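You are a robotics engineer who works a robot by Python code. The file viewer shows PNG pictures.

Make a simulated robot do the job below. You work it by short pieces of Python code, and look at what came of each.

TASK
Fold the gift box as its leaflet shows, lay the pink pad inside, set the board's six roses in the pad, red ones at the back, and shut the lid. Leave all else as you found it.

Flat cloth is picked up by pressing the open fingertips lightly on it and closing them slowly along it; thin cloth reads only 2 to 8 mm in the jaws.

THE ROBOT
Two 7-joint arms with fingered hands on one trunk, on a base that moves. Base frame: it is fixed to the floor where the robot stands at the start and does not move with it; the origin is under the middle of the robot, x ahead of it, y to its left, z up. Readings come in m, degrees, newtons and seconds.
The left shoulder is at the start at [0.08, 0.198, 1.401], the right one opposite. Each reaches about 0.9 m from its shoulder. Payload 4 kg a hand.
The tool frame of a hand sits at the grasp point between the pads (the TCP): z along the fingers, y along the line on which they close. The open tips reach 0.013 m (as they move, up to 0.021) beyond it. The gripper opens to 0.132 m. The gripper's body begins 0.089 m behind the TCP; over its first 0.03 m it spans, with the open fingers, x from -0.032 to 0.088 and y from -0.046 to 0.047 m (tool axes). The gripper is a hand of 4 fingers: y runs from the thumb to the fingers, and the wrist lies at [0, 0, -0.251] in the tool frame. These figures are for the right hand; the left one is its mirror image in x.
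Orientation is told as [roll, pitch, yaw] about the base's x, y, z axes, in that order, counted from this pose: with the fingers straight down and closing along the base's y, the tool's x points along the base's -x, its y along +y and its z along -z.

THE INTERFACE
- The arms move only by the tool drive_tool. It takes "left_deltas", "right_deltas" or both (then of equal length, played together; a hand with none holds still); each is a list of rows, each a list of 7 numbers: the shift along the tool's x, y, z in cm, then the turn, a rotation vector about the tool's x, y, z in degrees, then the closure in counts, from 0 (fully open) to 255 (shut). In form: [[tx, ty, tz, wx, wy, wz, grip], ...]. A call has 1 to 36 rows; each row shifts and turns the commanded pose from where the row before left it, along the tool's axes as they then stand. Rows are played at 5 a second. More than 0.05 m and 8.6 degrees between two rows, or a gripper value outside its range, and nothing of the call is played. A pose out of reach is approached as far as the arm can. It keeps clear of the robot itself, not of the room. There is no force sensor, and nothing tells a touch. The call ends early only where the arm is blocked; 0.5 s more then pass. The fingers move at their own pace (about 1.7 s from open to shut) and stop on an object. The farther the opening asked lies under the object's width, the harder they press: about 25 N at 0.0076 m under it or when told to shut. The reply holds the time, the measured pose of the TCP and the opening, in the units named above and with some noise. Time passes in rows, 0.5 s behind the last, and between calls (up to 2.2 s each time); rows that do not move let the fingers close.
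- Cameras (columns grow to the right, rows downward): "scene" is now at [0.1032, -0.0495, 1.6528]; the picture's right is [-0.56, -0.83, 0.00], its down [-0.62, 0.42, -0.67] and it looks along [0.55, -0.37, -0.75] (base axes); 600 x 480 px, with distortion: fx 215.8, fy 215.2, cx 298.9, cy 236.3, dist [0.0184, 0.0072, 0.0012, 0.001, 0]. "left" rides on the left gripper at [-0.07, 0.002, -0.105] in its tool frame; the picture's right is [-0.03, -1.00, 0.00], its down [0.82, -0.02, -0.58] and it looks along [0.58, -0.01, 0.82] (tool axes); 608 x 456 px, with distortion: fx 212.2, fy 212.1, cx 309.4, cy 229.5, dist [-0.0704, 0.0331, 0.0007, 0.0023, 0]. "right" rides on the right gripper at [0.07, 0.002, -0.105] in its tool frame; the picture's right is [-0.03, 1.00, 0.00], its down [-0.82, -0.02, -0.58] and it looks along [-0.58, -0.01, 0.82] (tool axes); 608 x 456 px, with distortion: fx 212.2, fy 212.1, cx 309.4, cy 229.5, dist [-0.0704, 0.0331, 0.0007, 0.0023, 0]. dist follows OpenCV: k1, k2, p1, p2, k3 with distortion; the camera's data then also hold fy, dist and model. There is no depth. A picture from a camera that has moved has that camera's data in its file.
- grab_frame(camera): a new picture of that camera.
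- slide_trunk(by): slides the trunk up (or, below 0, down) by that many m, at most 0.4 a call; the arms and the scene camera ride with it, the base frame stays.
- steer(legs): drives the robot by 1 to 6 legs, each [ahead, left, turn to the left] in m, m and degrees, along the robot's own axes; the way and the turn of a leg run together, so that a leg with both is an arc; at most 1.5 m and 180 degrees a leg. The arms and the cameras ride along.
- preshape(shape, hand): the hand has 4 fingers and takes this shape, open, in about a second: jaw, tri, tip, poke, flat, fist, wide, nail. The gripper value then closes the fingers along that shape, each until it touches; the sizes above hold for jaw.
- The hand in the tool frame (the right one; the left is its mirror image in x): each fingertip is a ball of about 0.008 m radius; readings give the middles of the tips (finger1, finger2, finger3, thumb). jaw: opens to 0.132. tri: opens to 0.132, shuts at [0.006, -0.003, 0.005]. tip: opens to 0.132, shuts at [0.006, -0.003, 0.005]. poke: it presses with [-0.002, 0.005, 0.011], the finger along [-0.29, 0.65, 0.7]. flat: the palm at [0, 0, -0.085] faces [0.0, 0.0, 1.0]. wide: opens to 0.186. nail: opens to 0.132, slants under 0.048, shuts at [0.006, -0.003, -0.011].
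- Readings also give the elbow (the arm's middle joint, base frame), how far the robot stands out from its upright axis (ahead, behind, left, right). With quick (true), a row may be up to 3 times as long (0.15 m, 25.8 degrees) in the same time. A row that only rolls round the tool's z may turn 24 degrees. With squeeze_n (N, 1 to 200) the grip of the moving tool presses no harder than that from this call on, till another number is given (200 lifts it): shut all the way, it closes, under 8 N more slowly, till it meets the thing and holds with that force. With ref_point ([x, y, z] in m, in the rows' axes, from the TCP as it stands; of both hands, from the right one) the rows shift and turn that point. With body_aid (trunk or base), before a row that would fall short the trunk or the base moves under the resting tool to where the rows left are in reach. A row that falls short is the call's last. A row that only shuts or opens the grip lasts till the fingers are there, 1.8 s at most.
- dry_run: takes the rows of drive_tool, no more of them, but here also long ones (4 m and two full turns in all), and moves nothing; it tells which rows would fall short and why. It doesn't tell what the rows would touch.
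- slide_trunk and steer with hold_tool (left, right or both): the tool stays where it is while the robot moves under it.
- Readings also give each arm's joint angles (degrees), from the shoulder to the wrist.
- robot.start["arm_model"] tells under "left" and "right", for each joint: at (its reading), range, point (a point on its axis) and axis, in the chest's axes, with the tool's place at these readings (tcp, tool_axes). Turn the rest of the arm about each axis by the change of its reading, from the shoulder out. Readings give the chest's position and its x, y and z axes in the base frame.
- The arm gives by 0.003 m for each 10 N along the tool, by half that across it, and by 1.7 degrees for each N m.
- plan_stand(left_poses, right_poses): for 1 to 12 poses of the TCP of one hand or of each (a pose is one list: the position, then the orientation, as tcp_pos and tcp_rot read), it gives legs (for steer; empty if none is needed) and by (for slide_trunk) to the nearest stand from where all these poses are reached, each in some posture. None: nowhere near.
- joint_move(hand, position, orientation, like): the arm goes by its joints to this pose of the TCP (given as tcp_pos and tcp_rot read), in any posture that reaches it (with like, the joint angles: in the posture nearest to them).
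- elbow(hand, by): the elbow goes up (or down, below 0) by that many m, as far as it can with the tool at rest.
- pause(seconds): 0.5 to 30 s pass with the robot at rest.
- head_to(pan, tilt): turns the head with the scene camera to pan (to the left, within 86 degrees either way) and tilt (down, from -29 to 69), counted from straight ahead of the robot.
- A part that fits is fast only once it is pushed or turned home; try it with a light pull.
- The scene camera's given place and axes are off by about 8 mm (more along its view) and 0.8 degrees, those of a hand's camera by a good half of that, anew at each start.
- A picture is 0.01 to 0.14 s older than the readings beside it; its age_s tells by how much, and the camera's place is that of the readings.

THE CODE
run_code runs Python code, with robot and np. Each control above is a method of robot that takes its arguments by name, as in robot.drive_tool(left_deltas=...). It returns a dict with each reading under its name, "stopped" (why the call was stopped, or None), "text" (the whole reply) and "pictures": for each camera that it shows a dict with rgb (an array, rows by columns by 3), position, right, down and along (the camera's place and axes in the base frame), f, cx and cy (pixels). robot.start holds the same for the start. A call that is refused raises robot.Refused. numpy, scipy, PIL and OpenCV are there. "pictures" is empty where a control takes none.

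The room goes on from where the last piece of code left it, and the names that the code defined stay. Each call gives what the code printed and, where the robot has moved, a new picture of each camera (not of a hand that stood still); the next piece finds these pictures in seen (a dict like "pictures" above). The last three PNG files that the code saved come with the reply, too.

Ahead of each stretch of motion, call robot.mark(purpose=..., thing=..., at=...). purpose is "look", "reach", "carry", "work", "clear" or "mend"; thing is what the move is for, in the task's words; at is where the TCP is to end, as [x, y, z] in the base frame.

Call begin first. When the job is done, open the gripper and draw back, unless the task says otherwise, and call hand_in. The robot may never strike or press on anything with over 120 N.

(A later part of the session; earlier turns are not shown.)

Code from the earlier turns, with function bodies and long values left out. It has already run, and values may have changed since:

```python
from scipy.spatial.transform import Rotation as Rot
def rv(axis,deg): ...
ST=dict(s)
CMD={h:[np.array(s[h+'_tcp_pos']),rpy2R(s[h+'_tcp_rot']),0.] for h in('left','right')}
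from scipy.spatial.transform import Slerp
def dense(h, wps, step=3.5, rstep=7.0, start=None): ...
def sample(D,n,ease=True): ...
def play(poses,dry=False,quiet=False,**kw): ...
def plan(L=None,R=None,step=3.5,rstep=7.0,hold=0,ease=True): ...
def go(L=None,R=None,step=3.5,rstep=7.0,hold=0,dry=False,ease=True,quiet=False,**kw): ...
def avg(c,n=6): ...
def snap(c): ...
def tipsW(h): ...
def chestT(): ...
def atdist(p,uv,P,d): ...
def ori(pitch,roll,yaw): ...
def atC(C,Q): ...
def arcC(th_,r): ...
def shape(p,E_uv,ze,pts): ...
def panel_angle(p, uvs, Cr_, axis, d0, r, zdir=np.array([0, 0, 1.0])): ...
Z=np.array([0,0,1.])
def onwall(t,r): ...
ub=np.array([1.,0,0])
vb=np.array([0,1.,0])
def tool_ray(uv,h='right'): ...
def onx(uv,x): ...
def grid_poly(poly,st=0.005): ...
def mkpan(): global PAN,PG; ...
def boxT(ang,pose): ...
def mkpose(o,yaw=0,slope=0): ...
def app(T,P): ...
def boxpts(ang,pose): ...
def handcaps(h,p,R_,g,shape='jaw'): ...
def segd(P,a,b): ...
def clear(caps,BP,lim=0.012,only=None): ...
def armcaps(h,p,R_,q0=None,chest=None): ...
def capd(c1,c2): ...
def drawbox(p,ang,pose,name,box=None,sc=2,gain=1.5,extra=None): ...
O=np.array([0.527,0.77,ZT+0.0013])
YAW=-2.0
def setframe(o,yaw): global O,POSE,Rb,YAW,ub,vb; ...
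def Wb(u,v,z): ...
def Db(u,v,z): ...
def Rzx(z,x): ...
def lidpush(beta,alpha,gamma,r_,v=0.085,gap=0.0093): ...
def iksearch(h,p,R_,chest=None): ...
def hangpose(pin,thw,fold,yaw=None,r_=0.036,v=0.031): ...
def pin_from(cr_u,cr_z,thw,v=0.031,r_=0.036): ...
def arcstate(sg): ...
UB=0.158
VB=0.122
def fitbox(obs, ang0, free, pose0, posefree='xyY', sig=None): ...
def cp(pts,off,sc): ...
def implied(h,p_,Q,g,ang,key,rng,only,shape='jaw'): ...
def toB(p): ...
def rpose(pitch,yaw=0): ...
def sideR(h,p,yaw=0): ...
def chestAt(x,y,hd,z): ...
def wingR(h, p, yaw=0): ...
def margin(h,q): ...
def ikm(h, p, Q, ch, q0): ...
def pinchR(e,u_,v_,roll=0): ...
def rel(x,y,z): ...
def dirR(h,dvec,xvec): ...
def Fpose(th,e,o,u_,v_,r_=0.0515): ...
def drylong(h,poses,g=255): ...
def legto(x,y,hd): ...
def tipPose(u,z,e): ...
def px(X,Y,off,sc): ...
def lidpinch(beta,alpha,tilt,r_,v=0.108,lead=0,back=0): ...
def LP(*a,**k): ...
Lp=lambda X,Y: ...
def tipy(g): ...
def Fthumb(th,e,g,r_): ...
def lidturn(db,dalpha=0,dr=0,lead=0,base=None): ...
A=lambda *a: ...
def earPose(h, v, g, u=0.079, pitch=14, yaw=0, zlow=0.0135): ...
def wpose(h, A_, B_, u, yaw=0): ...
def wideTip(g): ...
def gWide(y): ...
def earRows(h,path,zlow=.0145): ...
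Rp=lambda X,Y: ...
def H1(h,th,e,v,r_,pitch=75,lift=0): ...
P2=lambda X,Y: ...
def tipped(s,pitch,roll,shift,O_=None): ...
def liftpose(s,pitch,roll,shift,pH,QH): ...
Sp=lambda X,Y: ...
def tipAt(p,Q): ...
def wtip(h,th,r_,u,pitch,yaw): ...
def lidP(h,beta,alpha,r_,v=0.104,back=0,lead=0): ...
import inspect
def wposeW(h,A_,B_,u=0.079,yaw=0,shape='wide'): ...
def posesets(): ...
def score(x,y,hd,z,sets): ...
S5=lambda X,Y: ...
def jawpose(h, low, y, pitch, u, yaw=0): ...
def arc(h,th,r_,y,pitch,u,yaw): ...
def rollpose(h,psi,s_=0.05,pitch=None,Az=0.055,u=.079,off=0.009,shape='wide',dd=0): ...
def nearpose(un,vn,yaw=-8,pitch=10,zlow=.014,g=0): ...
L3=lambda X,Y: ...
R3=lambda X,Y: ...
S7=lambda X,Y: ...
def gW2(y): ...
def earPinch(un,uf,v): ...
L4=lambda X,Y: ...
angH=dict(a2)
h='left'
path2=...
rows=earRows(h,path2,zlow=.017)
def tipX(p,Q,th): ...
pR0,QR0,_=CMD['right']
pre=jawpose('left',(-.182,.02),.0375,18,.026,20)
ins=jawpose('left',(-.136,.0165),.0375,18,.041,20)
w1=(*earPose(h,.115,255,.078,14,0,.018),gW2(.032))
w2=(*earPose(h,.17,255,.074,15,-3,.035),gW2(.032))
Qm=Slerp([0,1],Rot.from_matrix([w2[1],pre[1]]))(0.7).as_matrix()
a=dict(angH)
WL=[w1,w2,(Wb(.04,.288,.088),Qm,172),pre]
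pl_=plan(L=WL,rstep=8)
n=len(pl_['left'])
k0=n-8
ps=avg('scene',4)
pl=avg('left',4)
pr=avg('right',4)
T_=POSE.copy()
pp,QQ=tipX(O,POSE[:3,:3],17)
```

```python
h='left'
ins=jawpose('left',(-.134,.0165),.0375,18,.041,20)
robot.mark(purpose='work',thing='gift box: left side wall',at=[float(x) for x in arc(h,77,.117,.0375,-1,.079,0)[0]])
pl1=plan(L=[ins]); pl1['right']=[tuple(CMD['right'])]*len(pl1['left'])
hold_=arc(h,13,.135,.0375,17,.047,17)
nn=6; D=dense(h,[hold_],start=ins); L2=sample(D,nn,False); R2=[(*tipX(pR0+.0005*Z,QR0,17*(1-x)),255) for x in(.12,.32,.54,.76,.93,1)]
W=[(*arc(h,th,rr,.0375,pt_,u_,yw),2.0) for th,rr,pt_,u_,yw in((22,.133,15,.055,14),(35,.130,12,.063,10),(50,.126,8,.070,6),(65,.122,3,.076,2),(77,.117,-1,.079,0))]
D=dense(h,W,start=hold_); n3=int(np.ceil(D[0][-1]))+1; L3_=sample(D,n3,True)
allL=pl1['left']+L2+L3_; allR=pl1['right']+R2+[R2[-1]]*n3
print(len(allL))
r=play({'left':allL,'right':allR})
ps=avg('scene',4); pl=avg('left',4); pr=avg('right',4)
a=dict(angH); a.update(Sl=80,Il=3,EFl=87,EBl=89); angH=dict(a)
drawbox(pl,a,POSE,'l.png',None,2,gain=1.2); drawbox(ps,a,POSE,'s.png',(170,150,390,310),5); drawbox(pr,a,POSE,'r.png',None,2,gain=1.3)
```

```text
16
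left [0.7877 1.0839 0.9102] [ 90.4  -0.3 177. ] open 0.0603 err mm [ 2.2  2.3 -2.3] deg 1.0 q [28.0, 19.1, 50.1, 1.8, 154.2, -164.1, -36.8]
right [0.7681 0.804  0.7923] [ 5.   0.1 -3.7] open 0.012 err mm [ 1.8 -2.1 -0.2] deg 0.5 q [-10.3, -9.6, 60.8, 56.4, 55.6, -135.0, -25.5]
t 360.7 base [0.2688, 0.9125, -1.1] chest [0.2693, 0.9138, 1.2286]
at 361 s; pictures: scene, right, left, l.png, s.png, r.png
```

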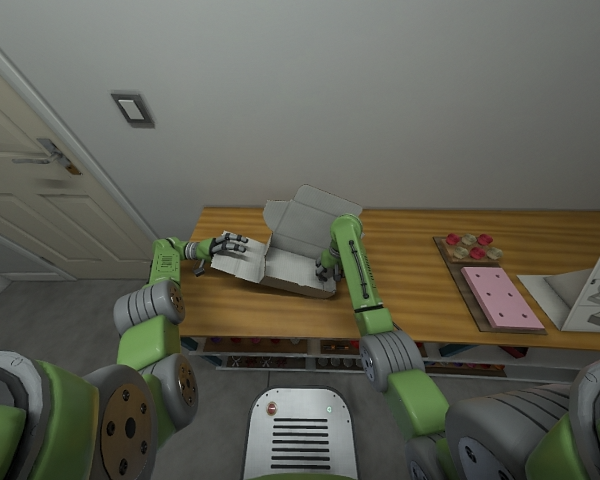

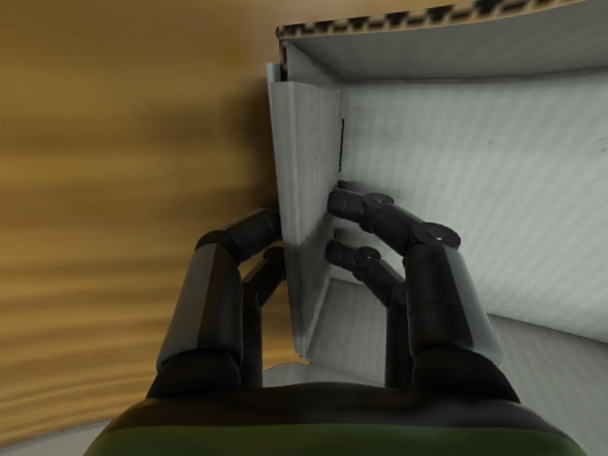

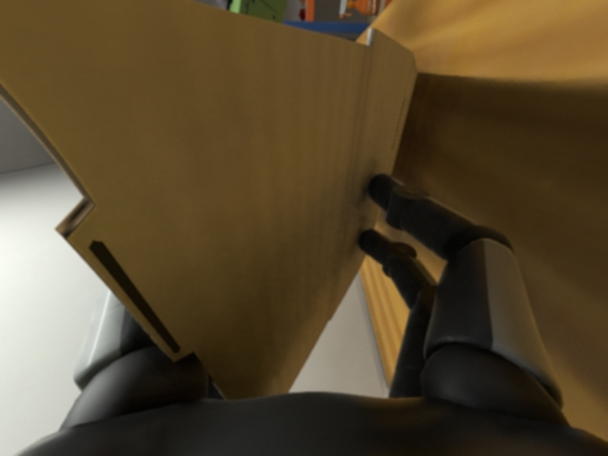

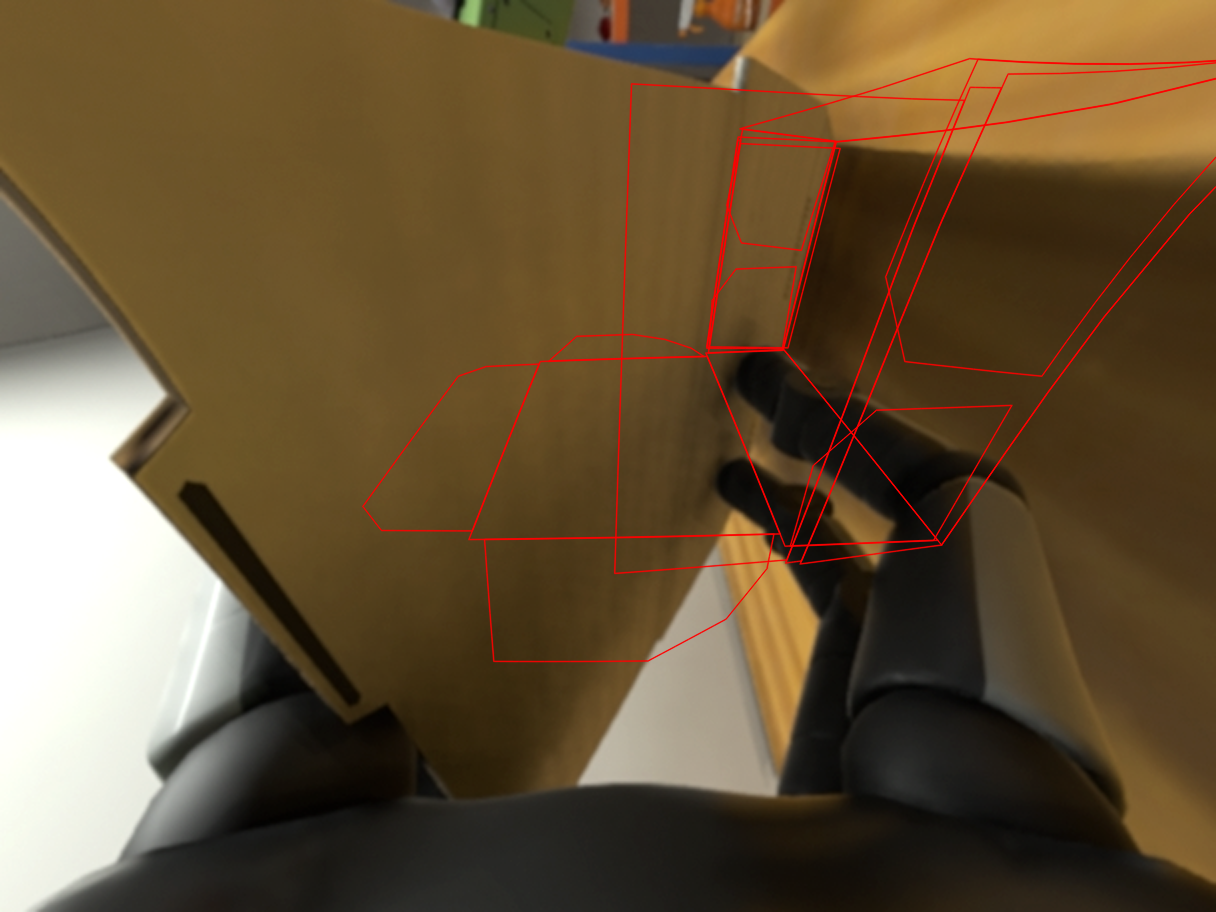

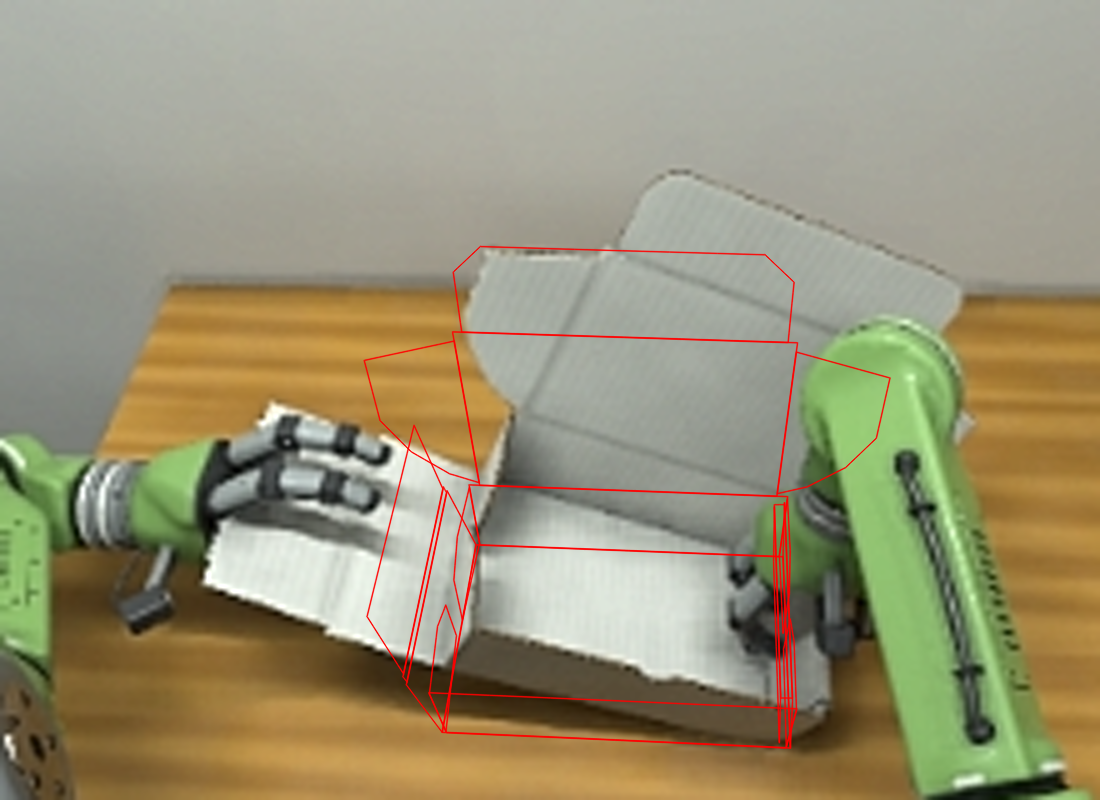

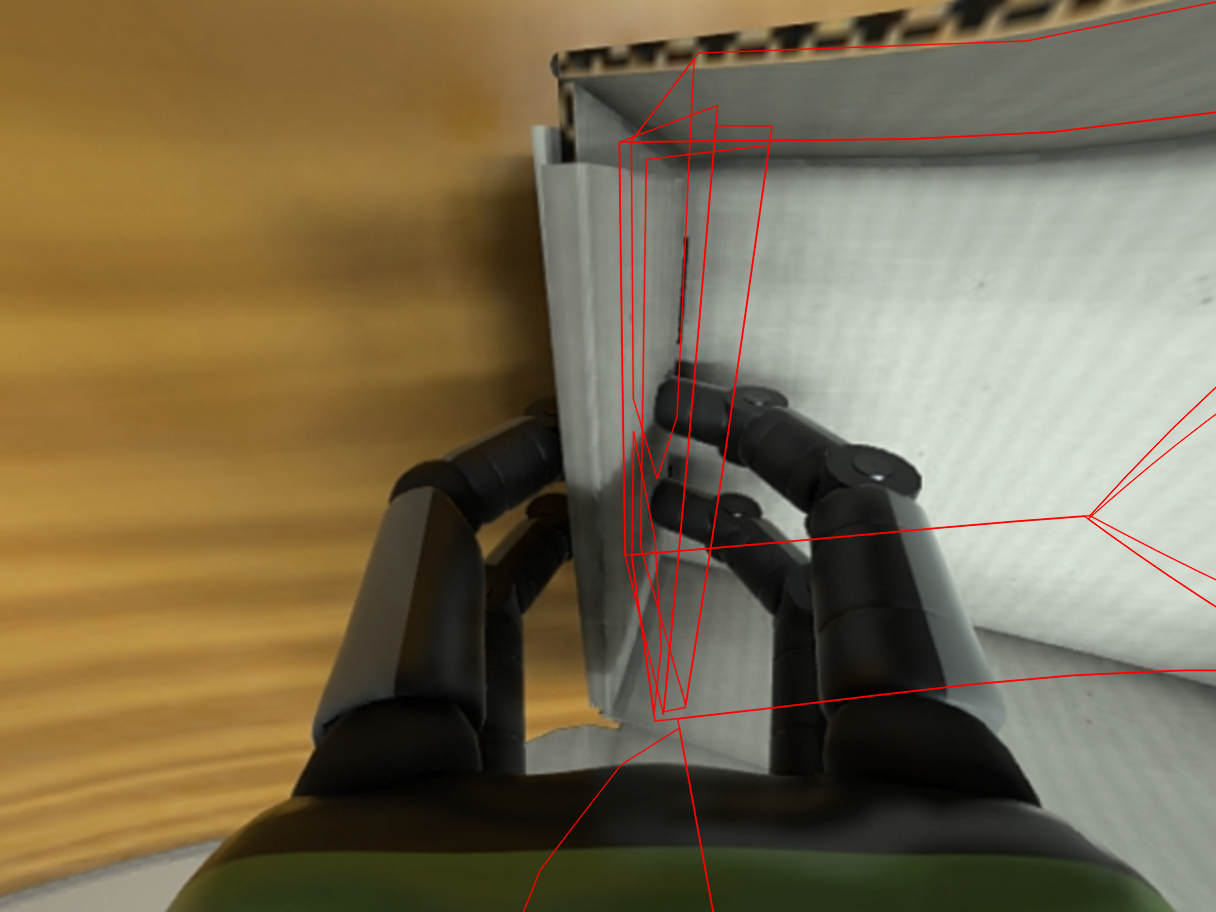

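```python
S5=lambda X,Y:px(X,Y,(170,150),5)
obs=[(pl,'Sl',(0,0.195,-.0015),P2(743,57)),(pl,'Sl',(0,0.122,-.0015),P2(828,108)),(pl,'Sl',(0.158,0.195,-.0015),P2(660,640)),(pl,'Il',(0.022,0.276,-.0015),P2(188,405)),(pl,'Il',(0.054,0.276,-.0015),P2(385,705)),
(ps,'Il',(0.007,0.276),S5(203,583)),(ps,'Il',(0.152,0.276),S5(272,403)),(ps,'Sl',(0,0.195),S5(327,633)),(ps,'Sl',(0,0.122),S5(443,665)),(ps,'F',(0,-0.119),S5(800,742)),(ps,'L',(0.3835,0.111),S5(607,247)),(ps,'Dl',(0.3555,0.174),S5(485,250)),(ps,'B',(0.2305,0.119),S5(512,412)),(ps,'F',(-0.072,0.119),S5(470,618)),(ps,'B',(0.158,0.119),S5(503,484)),
(pr,'Sr',(0,-0.195,0),P2(545,126)),(pr,'Sr',(0.158,-0.195,0),P2(600,710)),(pr,'base',(0.022,-0.113),P2(686,238)),(pr,'base',(0.158,-0.111),P2(662,555))]
a0=dict(angH); a0.update(Sl=12,Il=0,Rl=0,Sr=92)
psf2,a2,T2=fitbox(obs,a0,['B','L','Sl','Il','Sr'],(O[0],O[1],O[2]+.04,YAW,0,20),posefree='xyzYSR')
print('corners',[toB(app(T2,A(u_,v_,0))).round(4) for u_,v_ in((0,-.122),(.158,-.122),(0,.122),(.158,.122))])
TT=boxT(a2,T2); 
for t in tipsW('left'): print(toB(t).round(4), (np.linalg.inv(TT['Sl'])@np.r_[t,1])[:3].round(4))
print([toB(t).round(4) for t in tipsW('right')])
drawbox(pl,a2,T2,'l.png',None,2,gain=1.2); drawbox(ps,a2,T2,'s.png',(170,150,390,310),5)
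```

```text
pose [ 0.6984  0.9265  0.8096 -4.1216  0.487  23.7881] {'B': 91.3, 'L': -6.5, 'Sl': 8.2, 'Il': -3.6, 'Sr': 98.3} res [ 4.2  0.9  2.7  0.9  3.3  0.6  0.9  1.1  0.4  2.4  1.   1.7  0.8  1.5  1.9  0.4  1.5 12.3  5. ]
corners [array([ 0.0011, -0.1181, -0.0007]), array([ 0.1591, -0.1191, -0.002 ]), array([0.0034, 0.1052, 0.0977]), array([0.1614, 0.1042, 0.0964])]
[0.0639 0.1511 0.1873] [0.0595 0.209  0.0519]
[0.0994 0.1519 0.1871] [0.0949 0.2099 0.0514]
[0.0987 0.1519 0.11  ] [ 0.0949  0.1691 -0.0139]
[0.0629 0.1511 0.1113] [ 0.0591  0.1687 -0.0126]
[array([ 0.0611, -0.111 ,  0.0312]), array([ 0.0973, -0.1131,  0.0315]), array([ 0.0977, -0.1304,  0.0271]), array([ 0.0605, -0.1301,  0.0279])]
at 361 s; pictures: l.png, s.png
```

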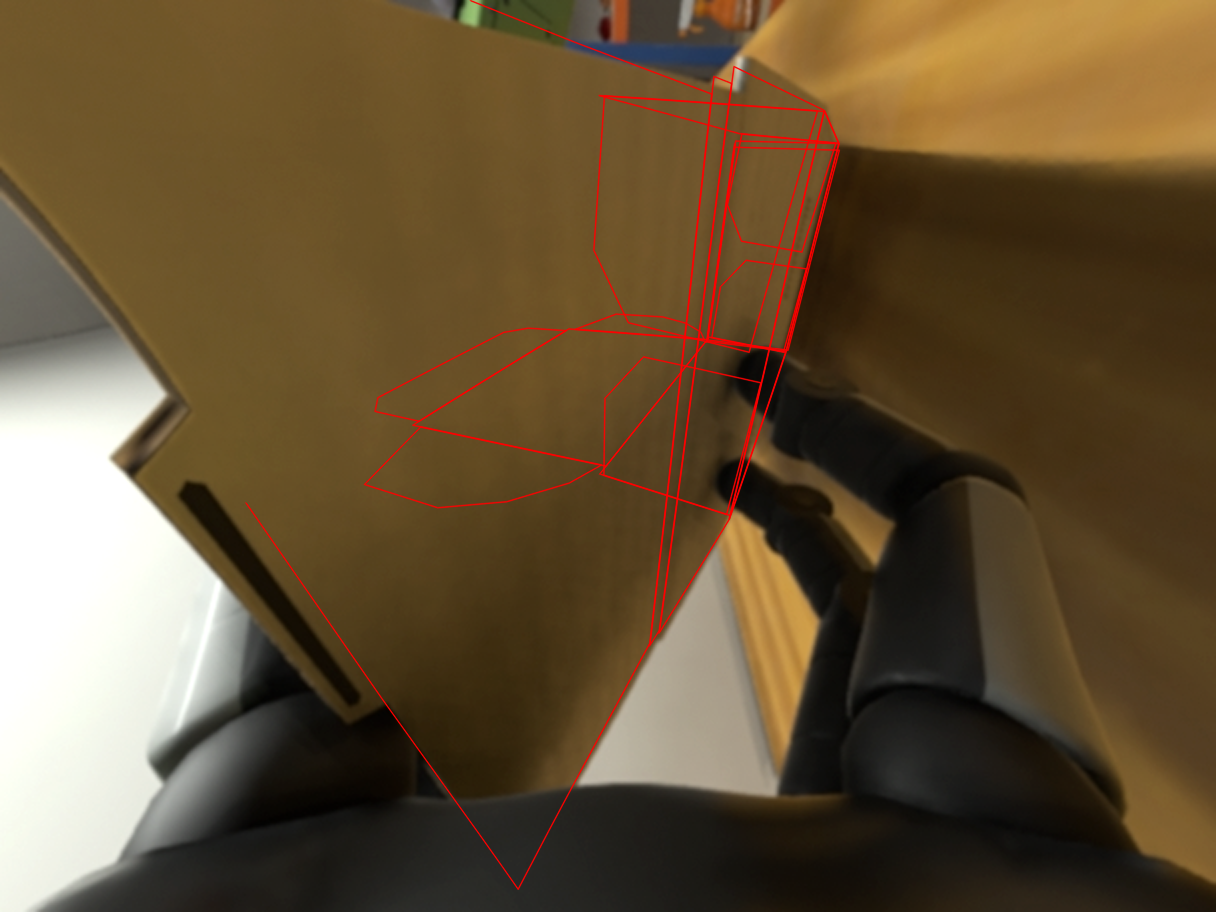

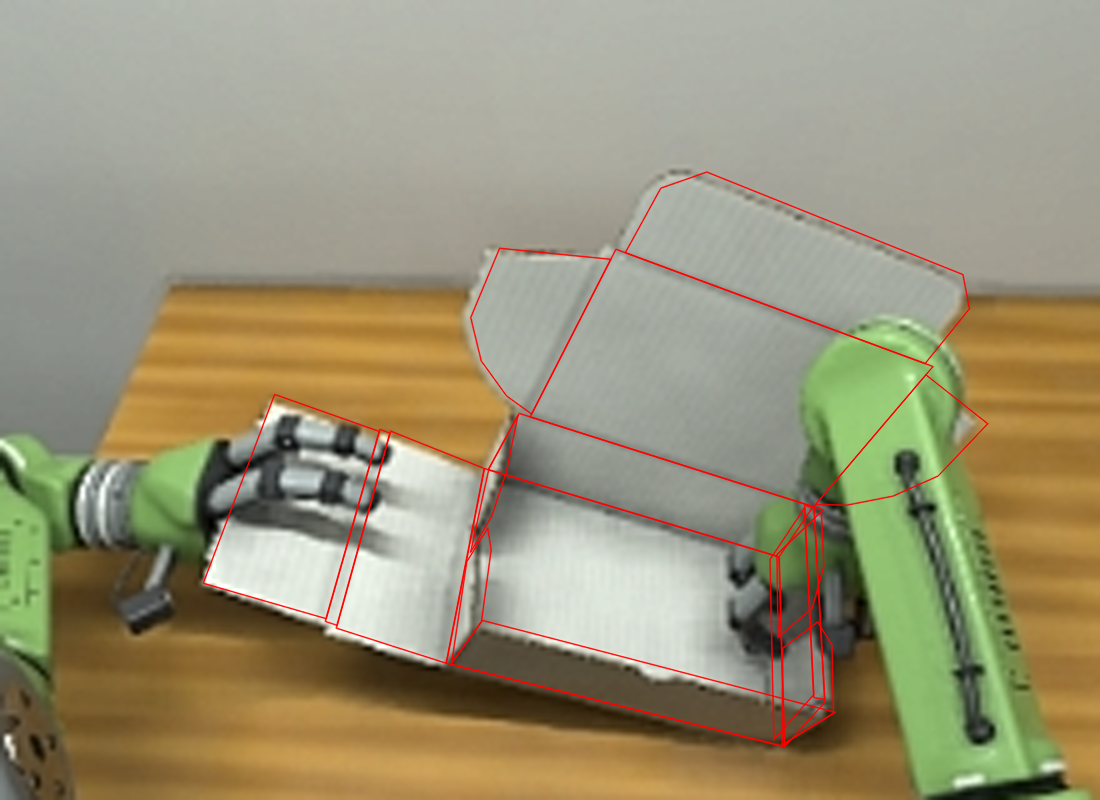

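```python
def wingstate(tau,S,r_):
    t=np.radians(tau); piv=A(-.121,.029); R2_=np.array([[np.cos(t),-np.sin(t)],[np.sin(t),np.cos(t)]]); C=piv+R2_@A(.24,-.0295)+A(-.0055,-.002)*tau/23.8
    a=np.radians(tau+S); return C,C+r_*A(np.cos(a),np.sin(a))
def boxAt(tau):
    C,_=wingstate(tau,0,0); T_=POSE.copy(); T_[:3,:3]=rv(ub,tau)@POSE[:3,:3]; T_[:3,3]=Wb(.001,C[0],C[1])-T_[:3,:3]@A(0,VB,0); return T_
def wpinch(tau,S,lag,r_=.085,g=255):
    C,P_=wingstate(tau,S,r_); Q=wingR('left',tau+S-lag,0); return Wb(.080,P_[0],P_[1])-.003*Q[:,2],Q,g
STS=[(20,8,6),(14,22,8),(8,38,10),(3,54,12),(0,68,13),(-.3,80,14)]
PA=[(*jawpose('left',(-(.176-VB),.113),.028,10,.080,0)[:2],205),wpinch(*STS[0])]
PB=[(*wpinch(*s_),2.0) for s_ in STS[1:]]
for s_,w in zip([(22,8,0)]+STS,PA+PB):
    a=dict(a2); a.update(Sl=s_[1],Il=0,Sr=92); print(s_,toB(w[0]).round(3),clear(handcaps('left',*w[:3],'wide'),boxpts(a,boxAt(s_[0])),lim=.008))
q=np.array(ST['left_joint angles'])
nxt=[jawpose('left',(-.0093,.07),.052,p_,.079,0) for p_ in(60,30,5)]+[rollpose('left',x) for x in(0,30,60,90)]+[rollpose('left',180,.041,85)]
for w in PA+PB+nxt:
    q,e=ikm('left',w[0],w[1],chestT(),q); print(q.round(0),round(e,1))
print(drylong('left',[w[:2] for w in PA+PB+nxt]))
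```

```text
(22, 8, 0) [0.08  0.176 0.141] {'Sl': (4.4, '+t3'), 'Rl': (4.4, '+t3'), 'Il': (5.4, '+t3')}
(20, 8, 6) [0.08  0.188 0.123] {'Sl': (2.7, '-t3'), 'Rl': (-1.3, '-t3'), 'Il': (-1.4, '+t3')}
(14, 22, 8) [0.08  0.187 0.109] {'Sl': (2.4, '-t3'), 'Rl': (-1.4, '-t3'), 'Il': (-1.5, '+t3')}
(8, 38, 10) [0.08  0.18  0.095] {'Sl': (2.2, '+t3'), 'Rl': (-1.6, '-t3'), 'Il': (-1.7, '+t3')}
(3, 54, 12) [0.08  0.168 0.085] {'Sl': (1.9, '+t3'), 'Rl': (-1.7, '+t3'), 'Il': (-1.8, '+t3')}
(0, 68, 13) [0.08  0.153 0.081] {'Sl': (1.7, '+t3'), 'Rl': (-1.8, '+t3'), 'Il': (-1.9, '+t3')}
(-0.3, 80, 14) [0.08  0.135 0.085] {'Sl': (1.6, '-t3'), 'Rl': (-1.9, '-t3'), 'Il': (-2.0, '+t3')}
[  29.   18.   52.    8.  146. -164.  -35.] 0.1
[  29.   14.   56.   16.  132. -159.  -38.] 0.1
[  28.   11.   58.   19.  123. -154.  -42.] 0.0
[  25.    6.   63.   22.  111. -148.  -46.] 0.0
[  21.   -0.   70.   25.   99. -142.  -48.] 0.0
[  16.   -5.   71.   35.   90. -141.  -44.] 0.0
[   9.   -9.   72.   43.   81. -142.  -37.] 0.0
[   5.   -9.   72.   46.   87. -142.  -32.] 0.0
[  19.   -2.   69.   26.  114. -142.  -43.] 0.0
[  25.   13.   44.   21.  145. -156.  -39.] 0.1
[  26.   24.   26.   20.  148. -158.  -44.] 0.1
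[  22.    5.   55.   25.  122. -144.  -47.] 0.0
[  16.   -5.   66.   36.  101. -139.  -43.] 0.0
[   5.   -9.   69.   47.   81. -139.  -36.] 0.0
[  -4.  -10.   66.   50.   55. -134.  -37.] 0.0
every row is in reach
at 361 s; pictures: scene
```

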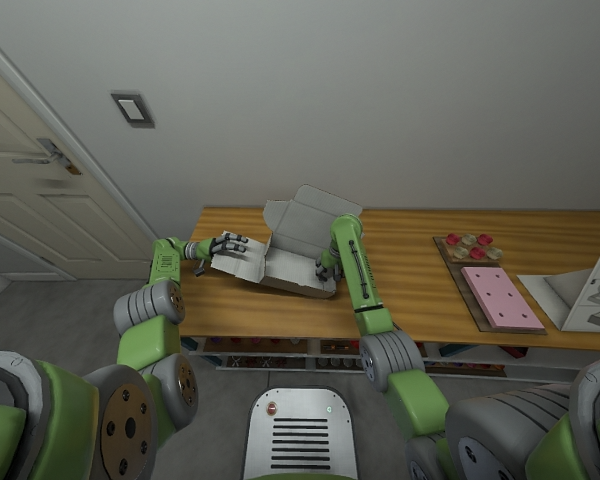

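```python
CMD['left'][0]=CMD['left'][0]+A(0,.002,0)
robot.mark(purpose='mend',thing='gift box: pinch the left wing',at=[float(x) for x in PA[-1][0]])
r=go(L=PA,step=2,hold=2)
ps=avg('scene',4); pl=avg('left',4); print(ST['left_fingertips'])
a=dict(a2); a.update(Sl=8,Il=0,Sr=92)
drawbox(pl,a,boxAt(20),'l.png',None,2,gain=1.2); drawbox(ps,a,boxAt(20),'s.png',(170,150,390,310),5)
```

```text
left [0.7895 1.1163 0.8821] [ 67.8  -0.4 176.5] open 0.0147 err mm [ 0.8  1.  -1.7] deg 0.5 q [29.2, 13.0, 54.5, 19.3, 134.8, -161.6, -34.0]
right [0.7695 0.8047 0.7913] [ 5.   0.  -3.5] open 0.0121 err mm [ 3.2 -1.4 -1.2] deg 0.3 q [-10.5, -10.5, 63.5, 53.9, 54.6, -133.8, -26.4]
t 362.6 base [0.2688, 0.9124, -1.1] chest [0.2707, 0.9125, 1.2273]
[[-0.0174, 0.0054, 0.0008], [0.0174, 0.0065, 0.0009], [0.0181, -0.0073, 0.0001], [-0.0174, -0.0087, 0.0014]]
at 363 s; pictures: scene, left, l.png, s.png
```

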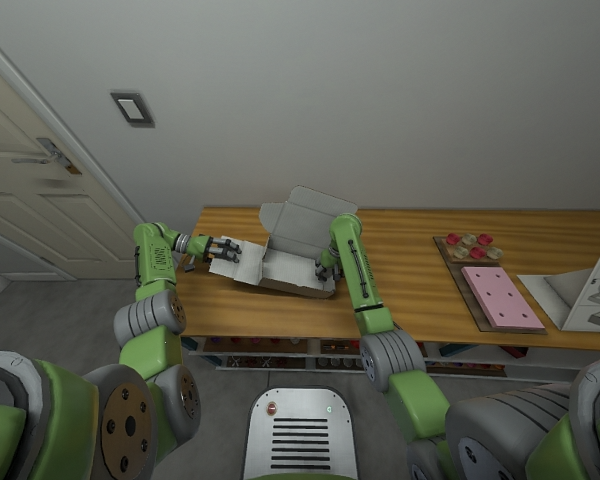

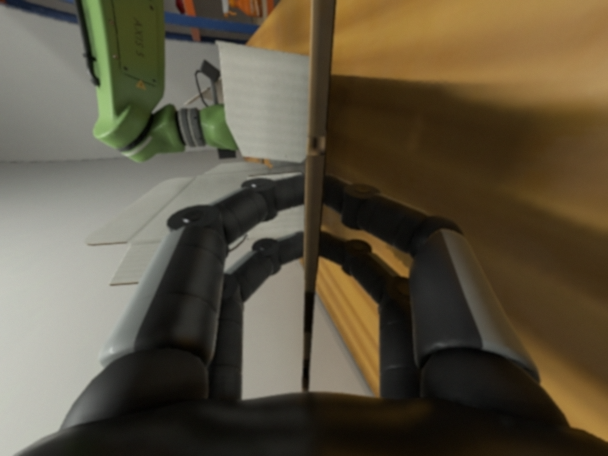

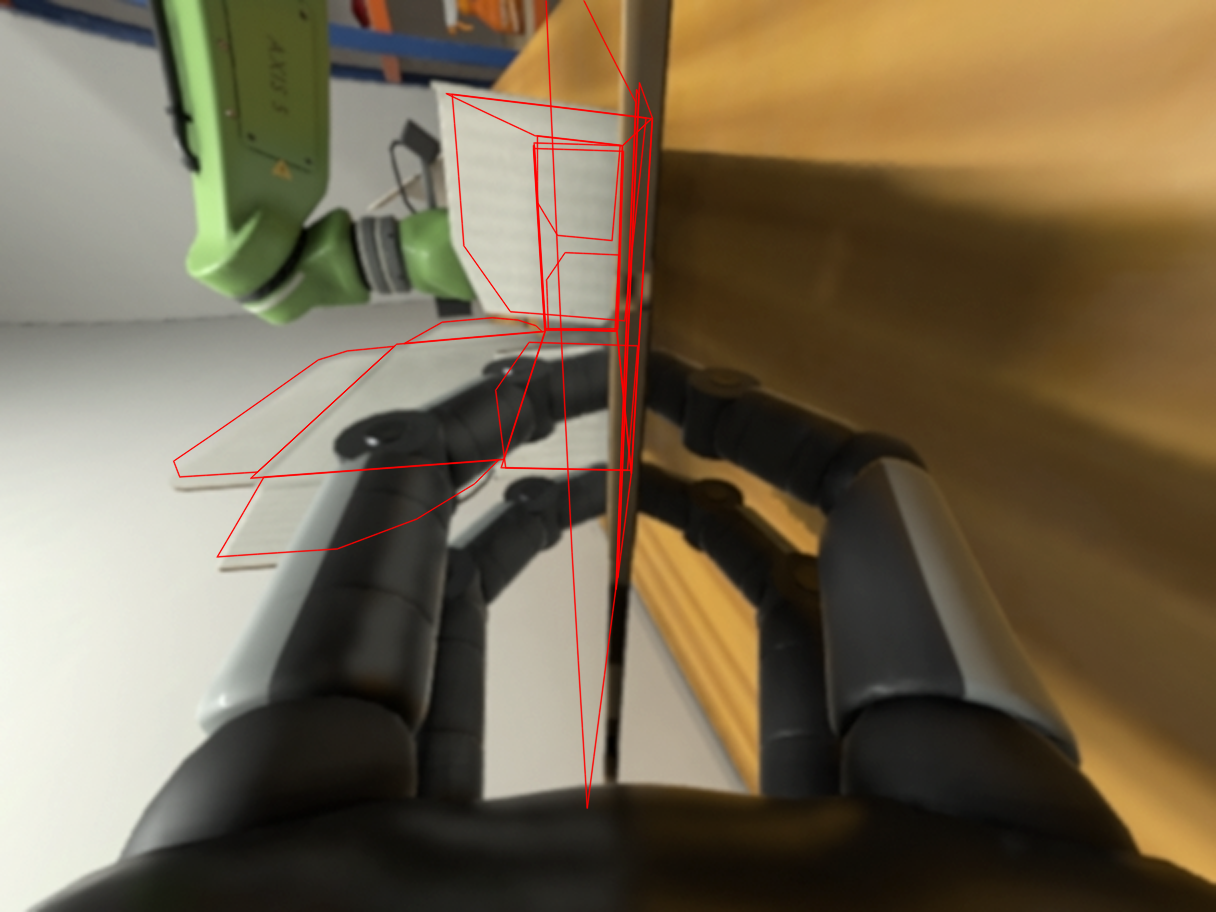

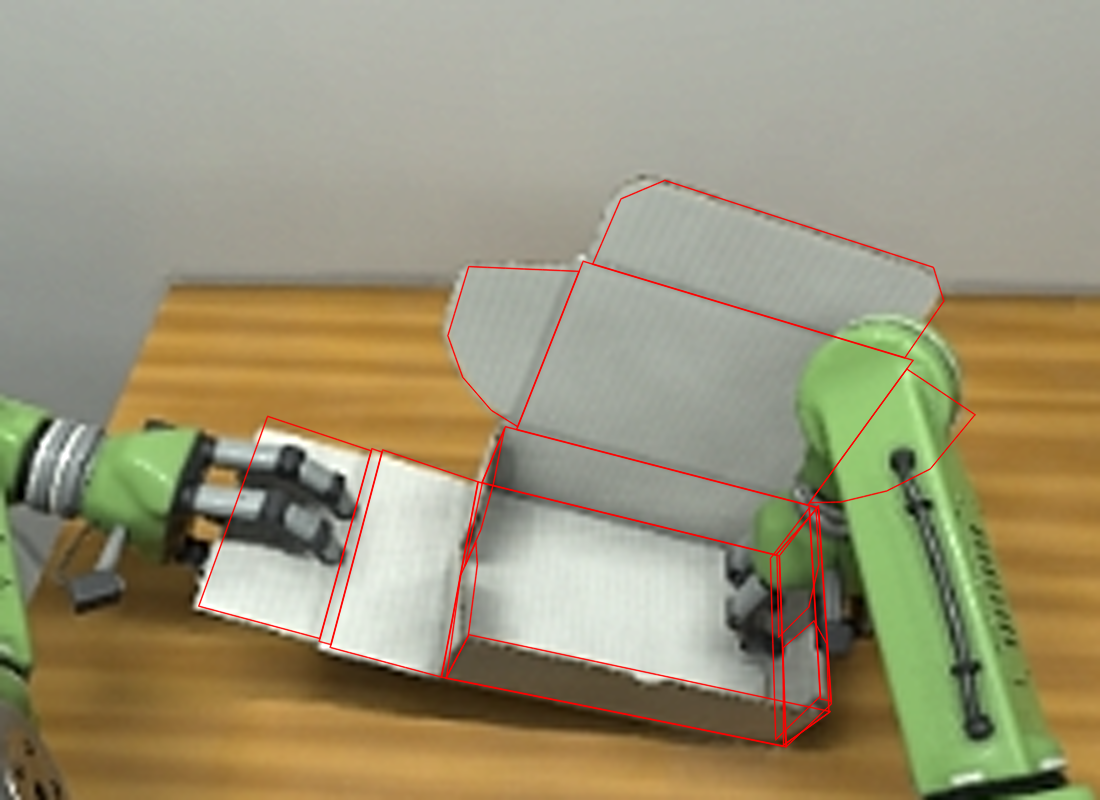

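```python
STS=[(14,22,4),(8,38,7),(3,54,9),(0,68,11),(-.3,80,13)]
PB=[(*wpinch(*s_),2.0) for s_ in STS]
robot.mark(purpose='work',thing='gift box: left side wall',at=[float(x) for x in PB[-1][0]])
r=go(L=PB,rstep=6)
ps=avg('scene',4); pl=avg('left',4); pr=avg('right',4); print(ST['left_fingertips'],ST['right_fingertips'])
a=dict(a2); a.update(Sl=80,Il=0,Sr=92,B=86,L=0)
drawbox(pl,a,boxAt(0),'l.png',None,2,gain=1.2); drawbox(ps,a,boxAt(0),'s.png',(170,150,390,310),5); drawbox(pr,a,boxAt(0),'r.png',None,2,gain=1.3)
```

```text
left [0.7849 1.0626 0.8447] [ 22.9  -0.3 176.6] open 0.0133 err mm [-0.4 -0.3 -1.1] deg 0.6 q [8.0, -5.6, 62.7, 54.2, 86.4, -150.1, -28.7]
right [0.7695 0.8042 0.7917] [ 4.9 -0.1 -3.5] open 0.0134 err mm [ 3.2 -1.9 -0.8] deg 0.4 q [-10.7, -10.1, 62.4, 54.7, 54.6, -134.2, -26.0]
t 364.9 base [0.2687, 0.9124, -1.1] chest [0.2697, 0.9133, 1.2279]
[[-0.0174, 0.0054, 0.0008], [0.0188, 0.0052, 0.0009], [0.0177, -0.0087, 0.0012], [-0.0177, -0.0075, 0.0017]] [[0.0187, 0.0141, 0.0031], [-0.0186, 0.015, 0.0032], [-0.0182, -0.0034, 0.0011], [0.0198, -0.0032, 0.0009]]
at 365 s; pictures: scene, left, l.png, s.png, r.png
```

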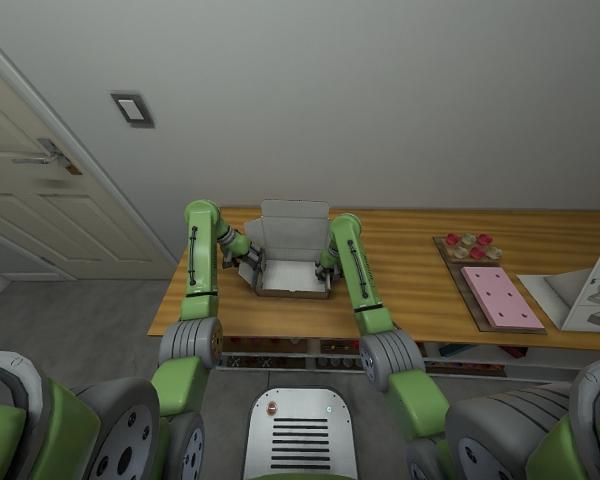

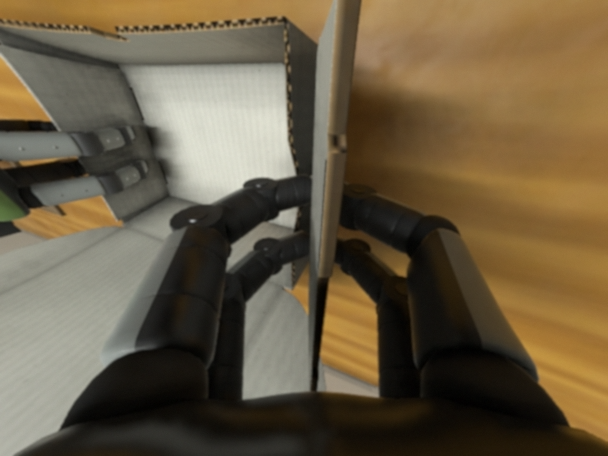

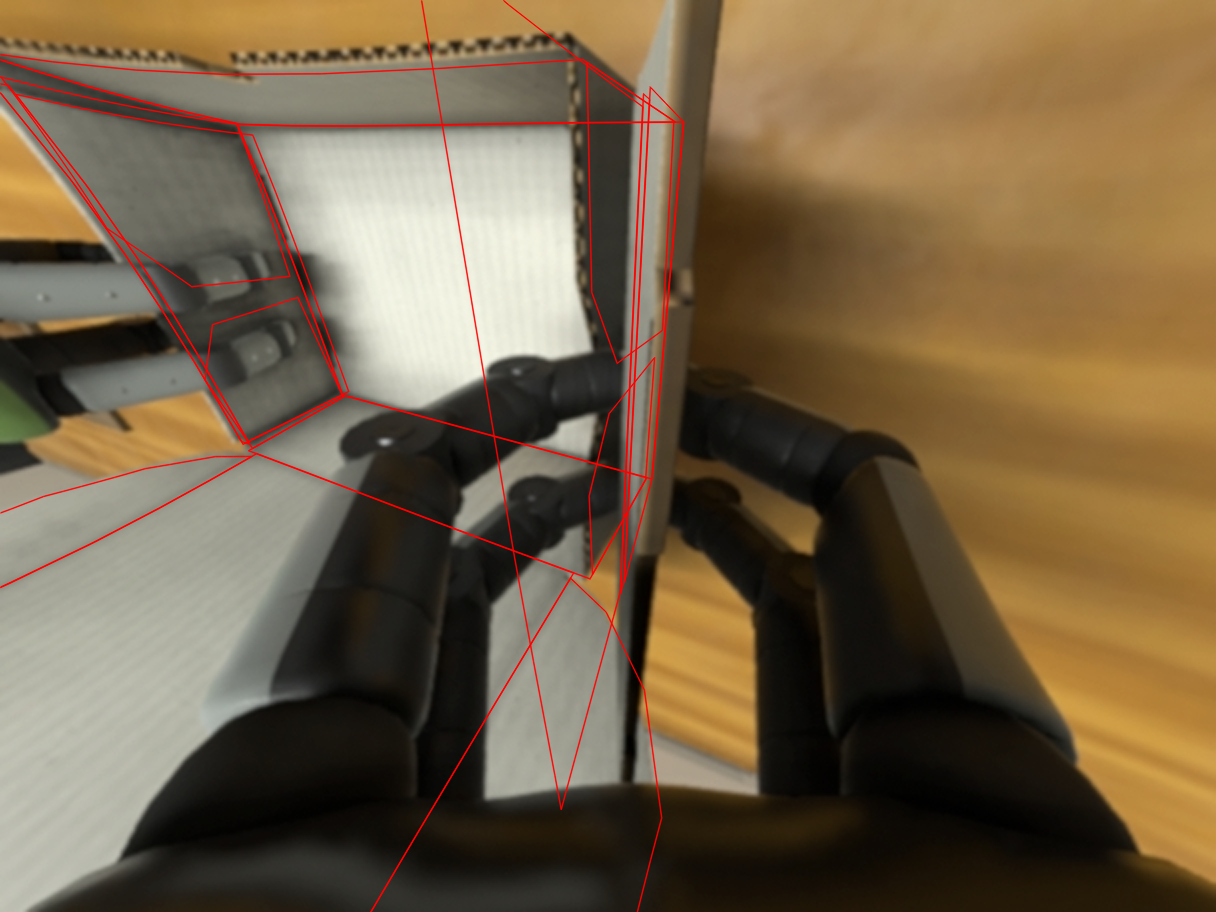

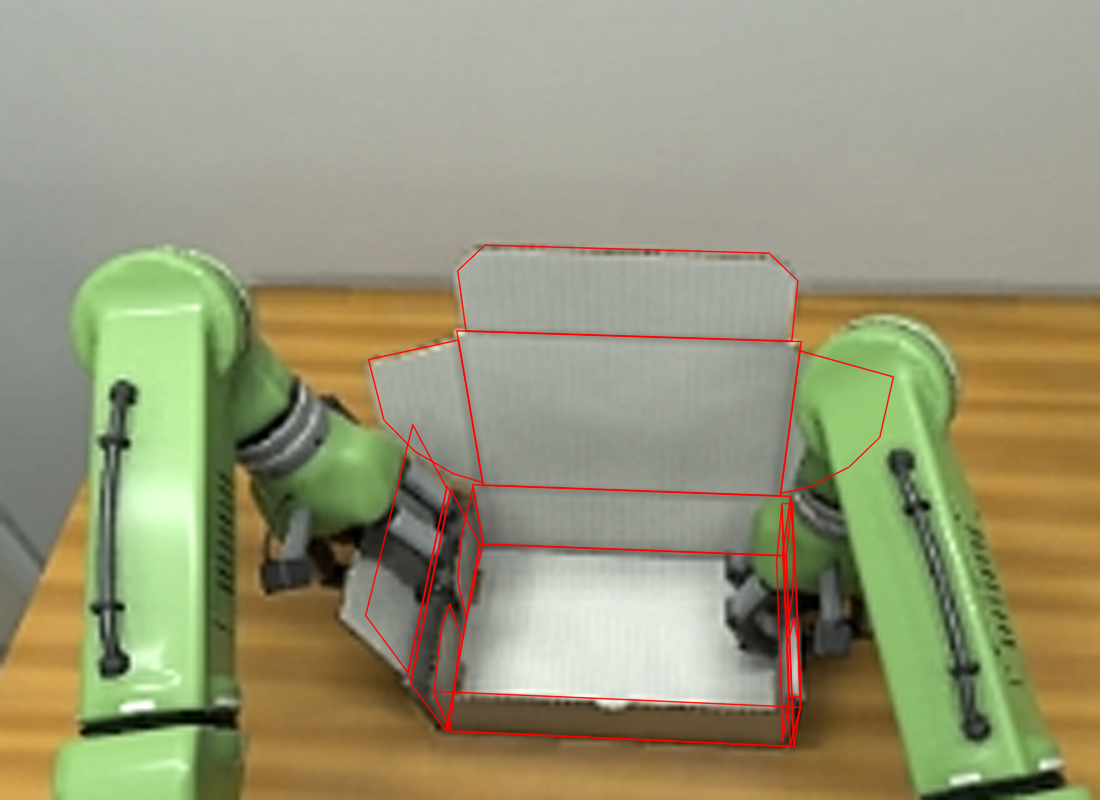

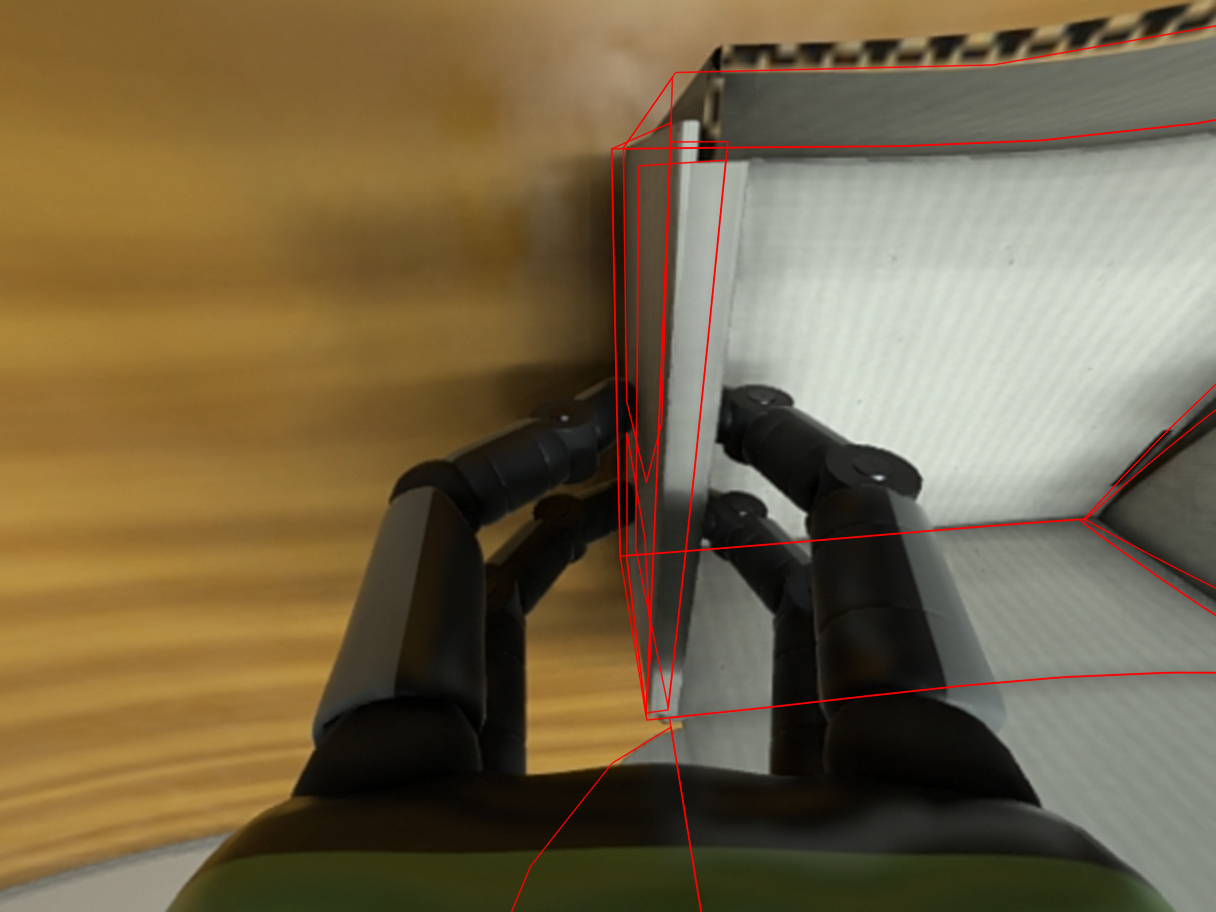

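```python
obs=[(pl,'F',(-0.072,0.117,0),P2(572,42)),(pl,'base',(0,-0.111),P2(237,127)),(pl,'base',(0.158,-0.111),P2(338,397)),(pl,'B',(0.2305,0.117,0),P2(587,575)),(pl,'Sl',(0,0.195,.0015),P2(637,90)),(pl,'base',(0.022,-0.113),P2(263,176)),
(pr,'base',(0.137,0.116),P2(1113,484)),(pr,'base',(0.105,0.116),P2(1168,432)),(pr,'Sr',(0,-0.122,-.0015),P2(628,150)),
(ps,'F',(0,-0.119),S5(793,746)),(ps,'F',(0,0.119),S5(446,731)),(ps,'L',(0.3835,0.111),S5(456,333)),(ps,'L',(0.3835,-0.111),S5(798,343)),(ps,'Dl',(0.3555,0.174),S5(369,360)),(ps,'Il',(0.007,0.276),S5(341,617)),(ps,'Sl',(0,0.195),S5(407,688))]
a0=dict(a); a0.update(Il=-15)
psf,a1,T1=fitbox(obs,a0,['F','B','L','Sl','Il'],(*O,YAW,0,0))
print([toB(t).round(4) for t in tipsW('left')]); print([toB(t).round(4) for t in tipsW('right')]); print(toB(psf[:3]))
```

```text
pose [ 0.6971  0.9307  0.7611 -3.4918  0.      0.    ] {'F': 84.7, 'B': 87.4, 'L': -2.0, 'Sl': 81.3, 'Il': -16.5} res [ 1.7  5.8  7.   0.3  4.9  2.5  2.9  4.1 10.   0.6  0.3  0.3  0.2  0.5  0.2  0.7]
[array([0.0623, 0.1296, 0.0851]), array([0.0985, 0.13  , 0.0847]), array([0.0973, 0.1427, 0.079 ]), array([0.0619, 0.1411, 0.0792])]
[array([ 0.0624, -0.1096,  0.0287]), array([ 0.0997, -0.1086,  0.0287]), array([ 0.0994, -0.1271,  0.0292]), array([ 0.0614, -0.1271,  0.0294])]
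[ 0.0006 -0.0024  0.    ]
at 365 s; pictures: none, as the robot has not moved
```

```python
setframe((psf[0],psf[1],0.7611),psf[3]); angH=dict(a1); angH.update(EFl=89,EBl=89)
def jp(d_,z_,y,pt_,yw=0):
    w=jawpose('left',(d_,z_),y,pt_,.079,yw); return (w[0],w[1],gW2(y))
C=[jp(-.018,.076,.020,64),jp(-.0145,.072,.036,59),jp(-.012,.070,.050,52),jp(-.011,.069,.055,35),jp(-.0105,.067,.055,12),jp(-.010,.064,.054,-6),jp(-.0095,.058,.043,-6),jp(-.0095,.055,.0375,1)]
pl_=plan(L=[(*w,2.5) for w in C],rstep=8)
for w in pl_['left']:
    a=dict(angH); a.update(Sl=89,Il=-12); c1=clear(handcaps('left',*w,'wide'),boxpts(a,POSE),lim=.012,only=['Il','Dl','L'])
    print(toB(w[0]).round(3),round(w[2]),c1)
play(pl_,dry=True)
```

```text
[0.079 0.129 0.088] 233 {'Il': (3.5, '+f3')}
[0.079 0.114 0.093] 194 {'Il': (7.9, '-t3')}
[0.079 0.102 0.1  ] 154 {'Il': (7.8, '-t3')}
[0.079 0.1   0.108] 133 {'Il': (8.9, '-t3')}
[0.079 0.103 0.114] 126 {'Il': (9.9, '+t3')}
[0.079 0.108 0.118] 122 {'Il': (10.8, '+t3')}
[0.079 0.115 0.119] 122 {}
[0.079 0.122 0.121] 122 {}
[0.079 0.13  0.121] 123 {}
[0.079 0.137 0.119] 124 {}
[0.079 0.142 0.112] 134 {'Il': (6.7, '+f3')}
[0.079 0.138 0.096] 164 {'Il': (-4.2, '-f3')}
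[0.079 0.136 0.093] 172 {'Il': (-6.5, '-f3')}
every row is in reach
left fingertips at the last pose, as now bent (base frame): [[0.767, 1.061, 0.858], [0.802, 1.059, 0.858], [0.802, 1.058, 0.845], [0.766, 1.06, 0.845]]
at 365 s; pictures: scene
```

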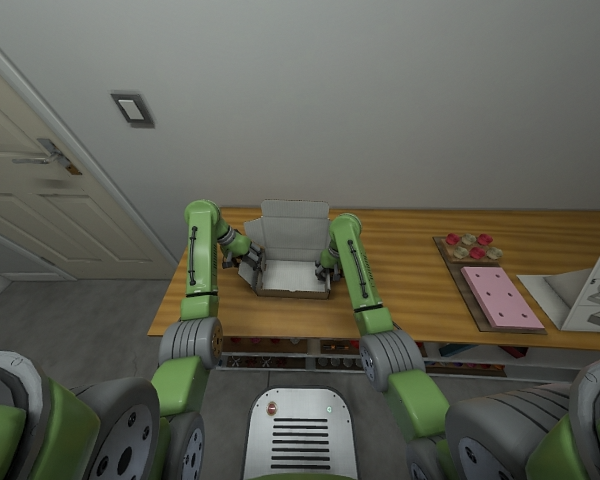

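```python
GR=[26]
src=inspect.getsource(dense).replace('abs(gg-Gs[-1])/40','abs(gg-Gs[-1])/GR[0]'); exec(src)
robot.mark(purpose='work',thing='gift box: left side wall',at=[float(x) for x in C[-1][0]])
r=go(L=[(*w,2.5) for w in C[:4]+[jp(-.0105,.066,.055,4)]],rstep=8)
ps=avg('scene',4); pl=avg('left',4); pr=avg('right',4); print(ST['left_fingertips'],ST['right_fingertips'])
a=dict(angH); a.update(Sl=89,Il=-8)
drawbox(pl,a,POSE,'l.png',None,2,gain=1.3); drawbox(ps,a,POSE,'s.png',(170,150,390,310),5)
```

```text
left [0.7845 1.0592 0.8807] [ 85.5  -0.1 177. ] open 0.0966 err mm [ 0.4 -0.1 -1.6] deg 0.7 q [25.6, 12.2, 47.0, 17.2, 143.5, -154.2, -42.0]
right [0.7696 0.8045 0.7918] [ 4.8  0.  -3.5] open 0.0126 err mm [ 3.3 -1.6 -0.7] deg 0.4 q [-10.7, -10.0, 62.5, 54.5, 54.8, -134.3, -25.9]
t 368.5 base [0.2688, 0.9124, -1.1] chest [0.27, 0.9137, 1.228]
[[-0.0177, 0.0562, 0.0052], [0.0177, 0.0569, 0.0055], [0.0183, -0.0567, 0.005], [-0.0175, -0.0559, 0.0053]] [[0.0187, 0.0141, 0.0031], [-0.0186, 0.015, 0.0032], [-0.0178, -0.004, 0.0024], [0.0192, -0.0041, 0.0022]]
at 369 s; pictures: scene, left, l.png, s.png
```

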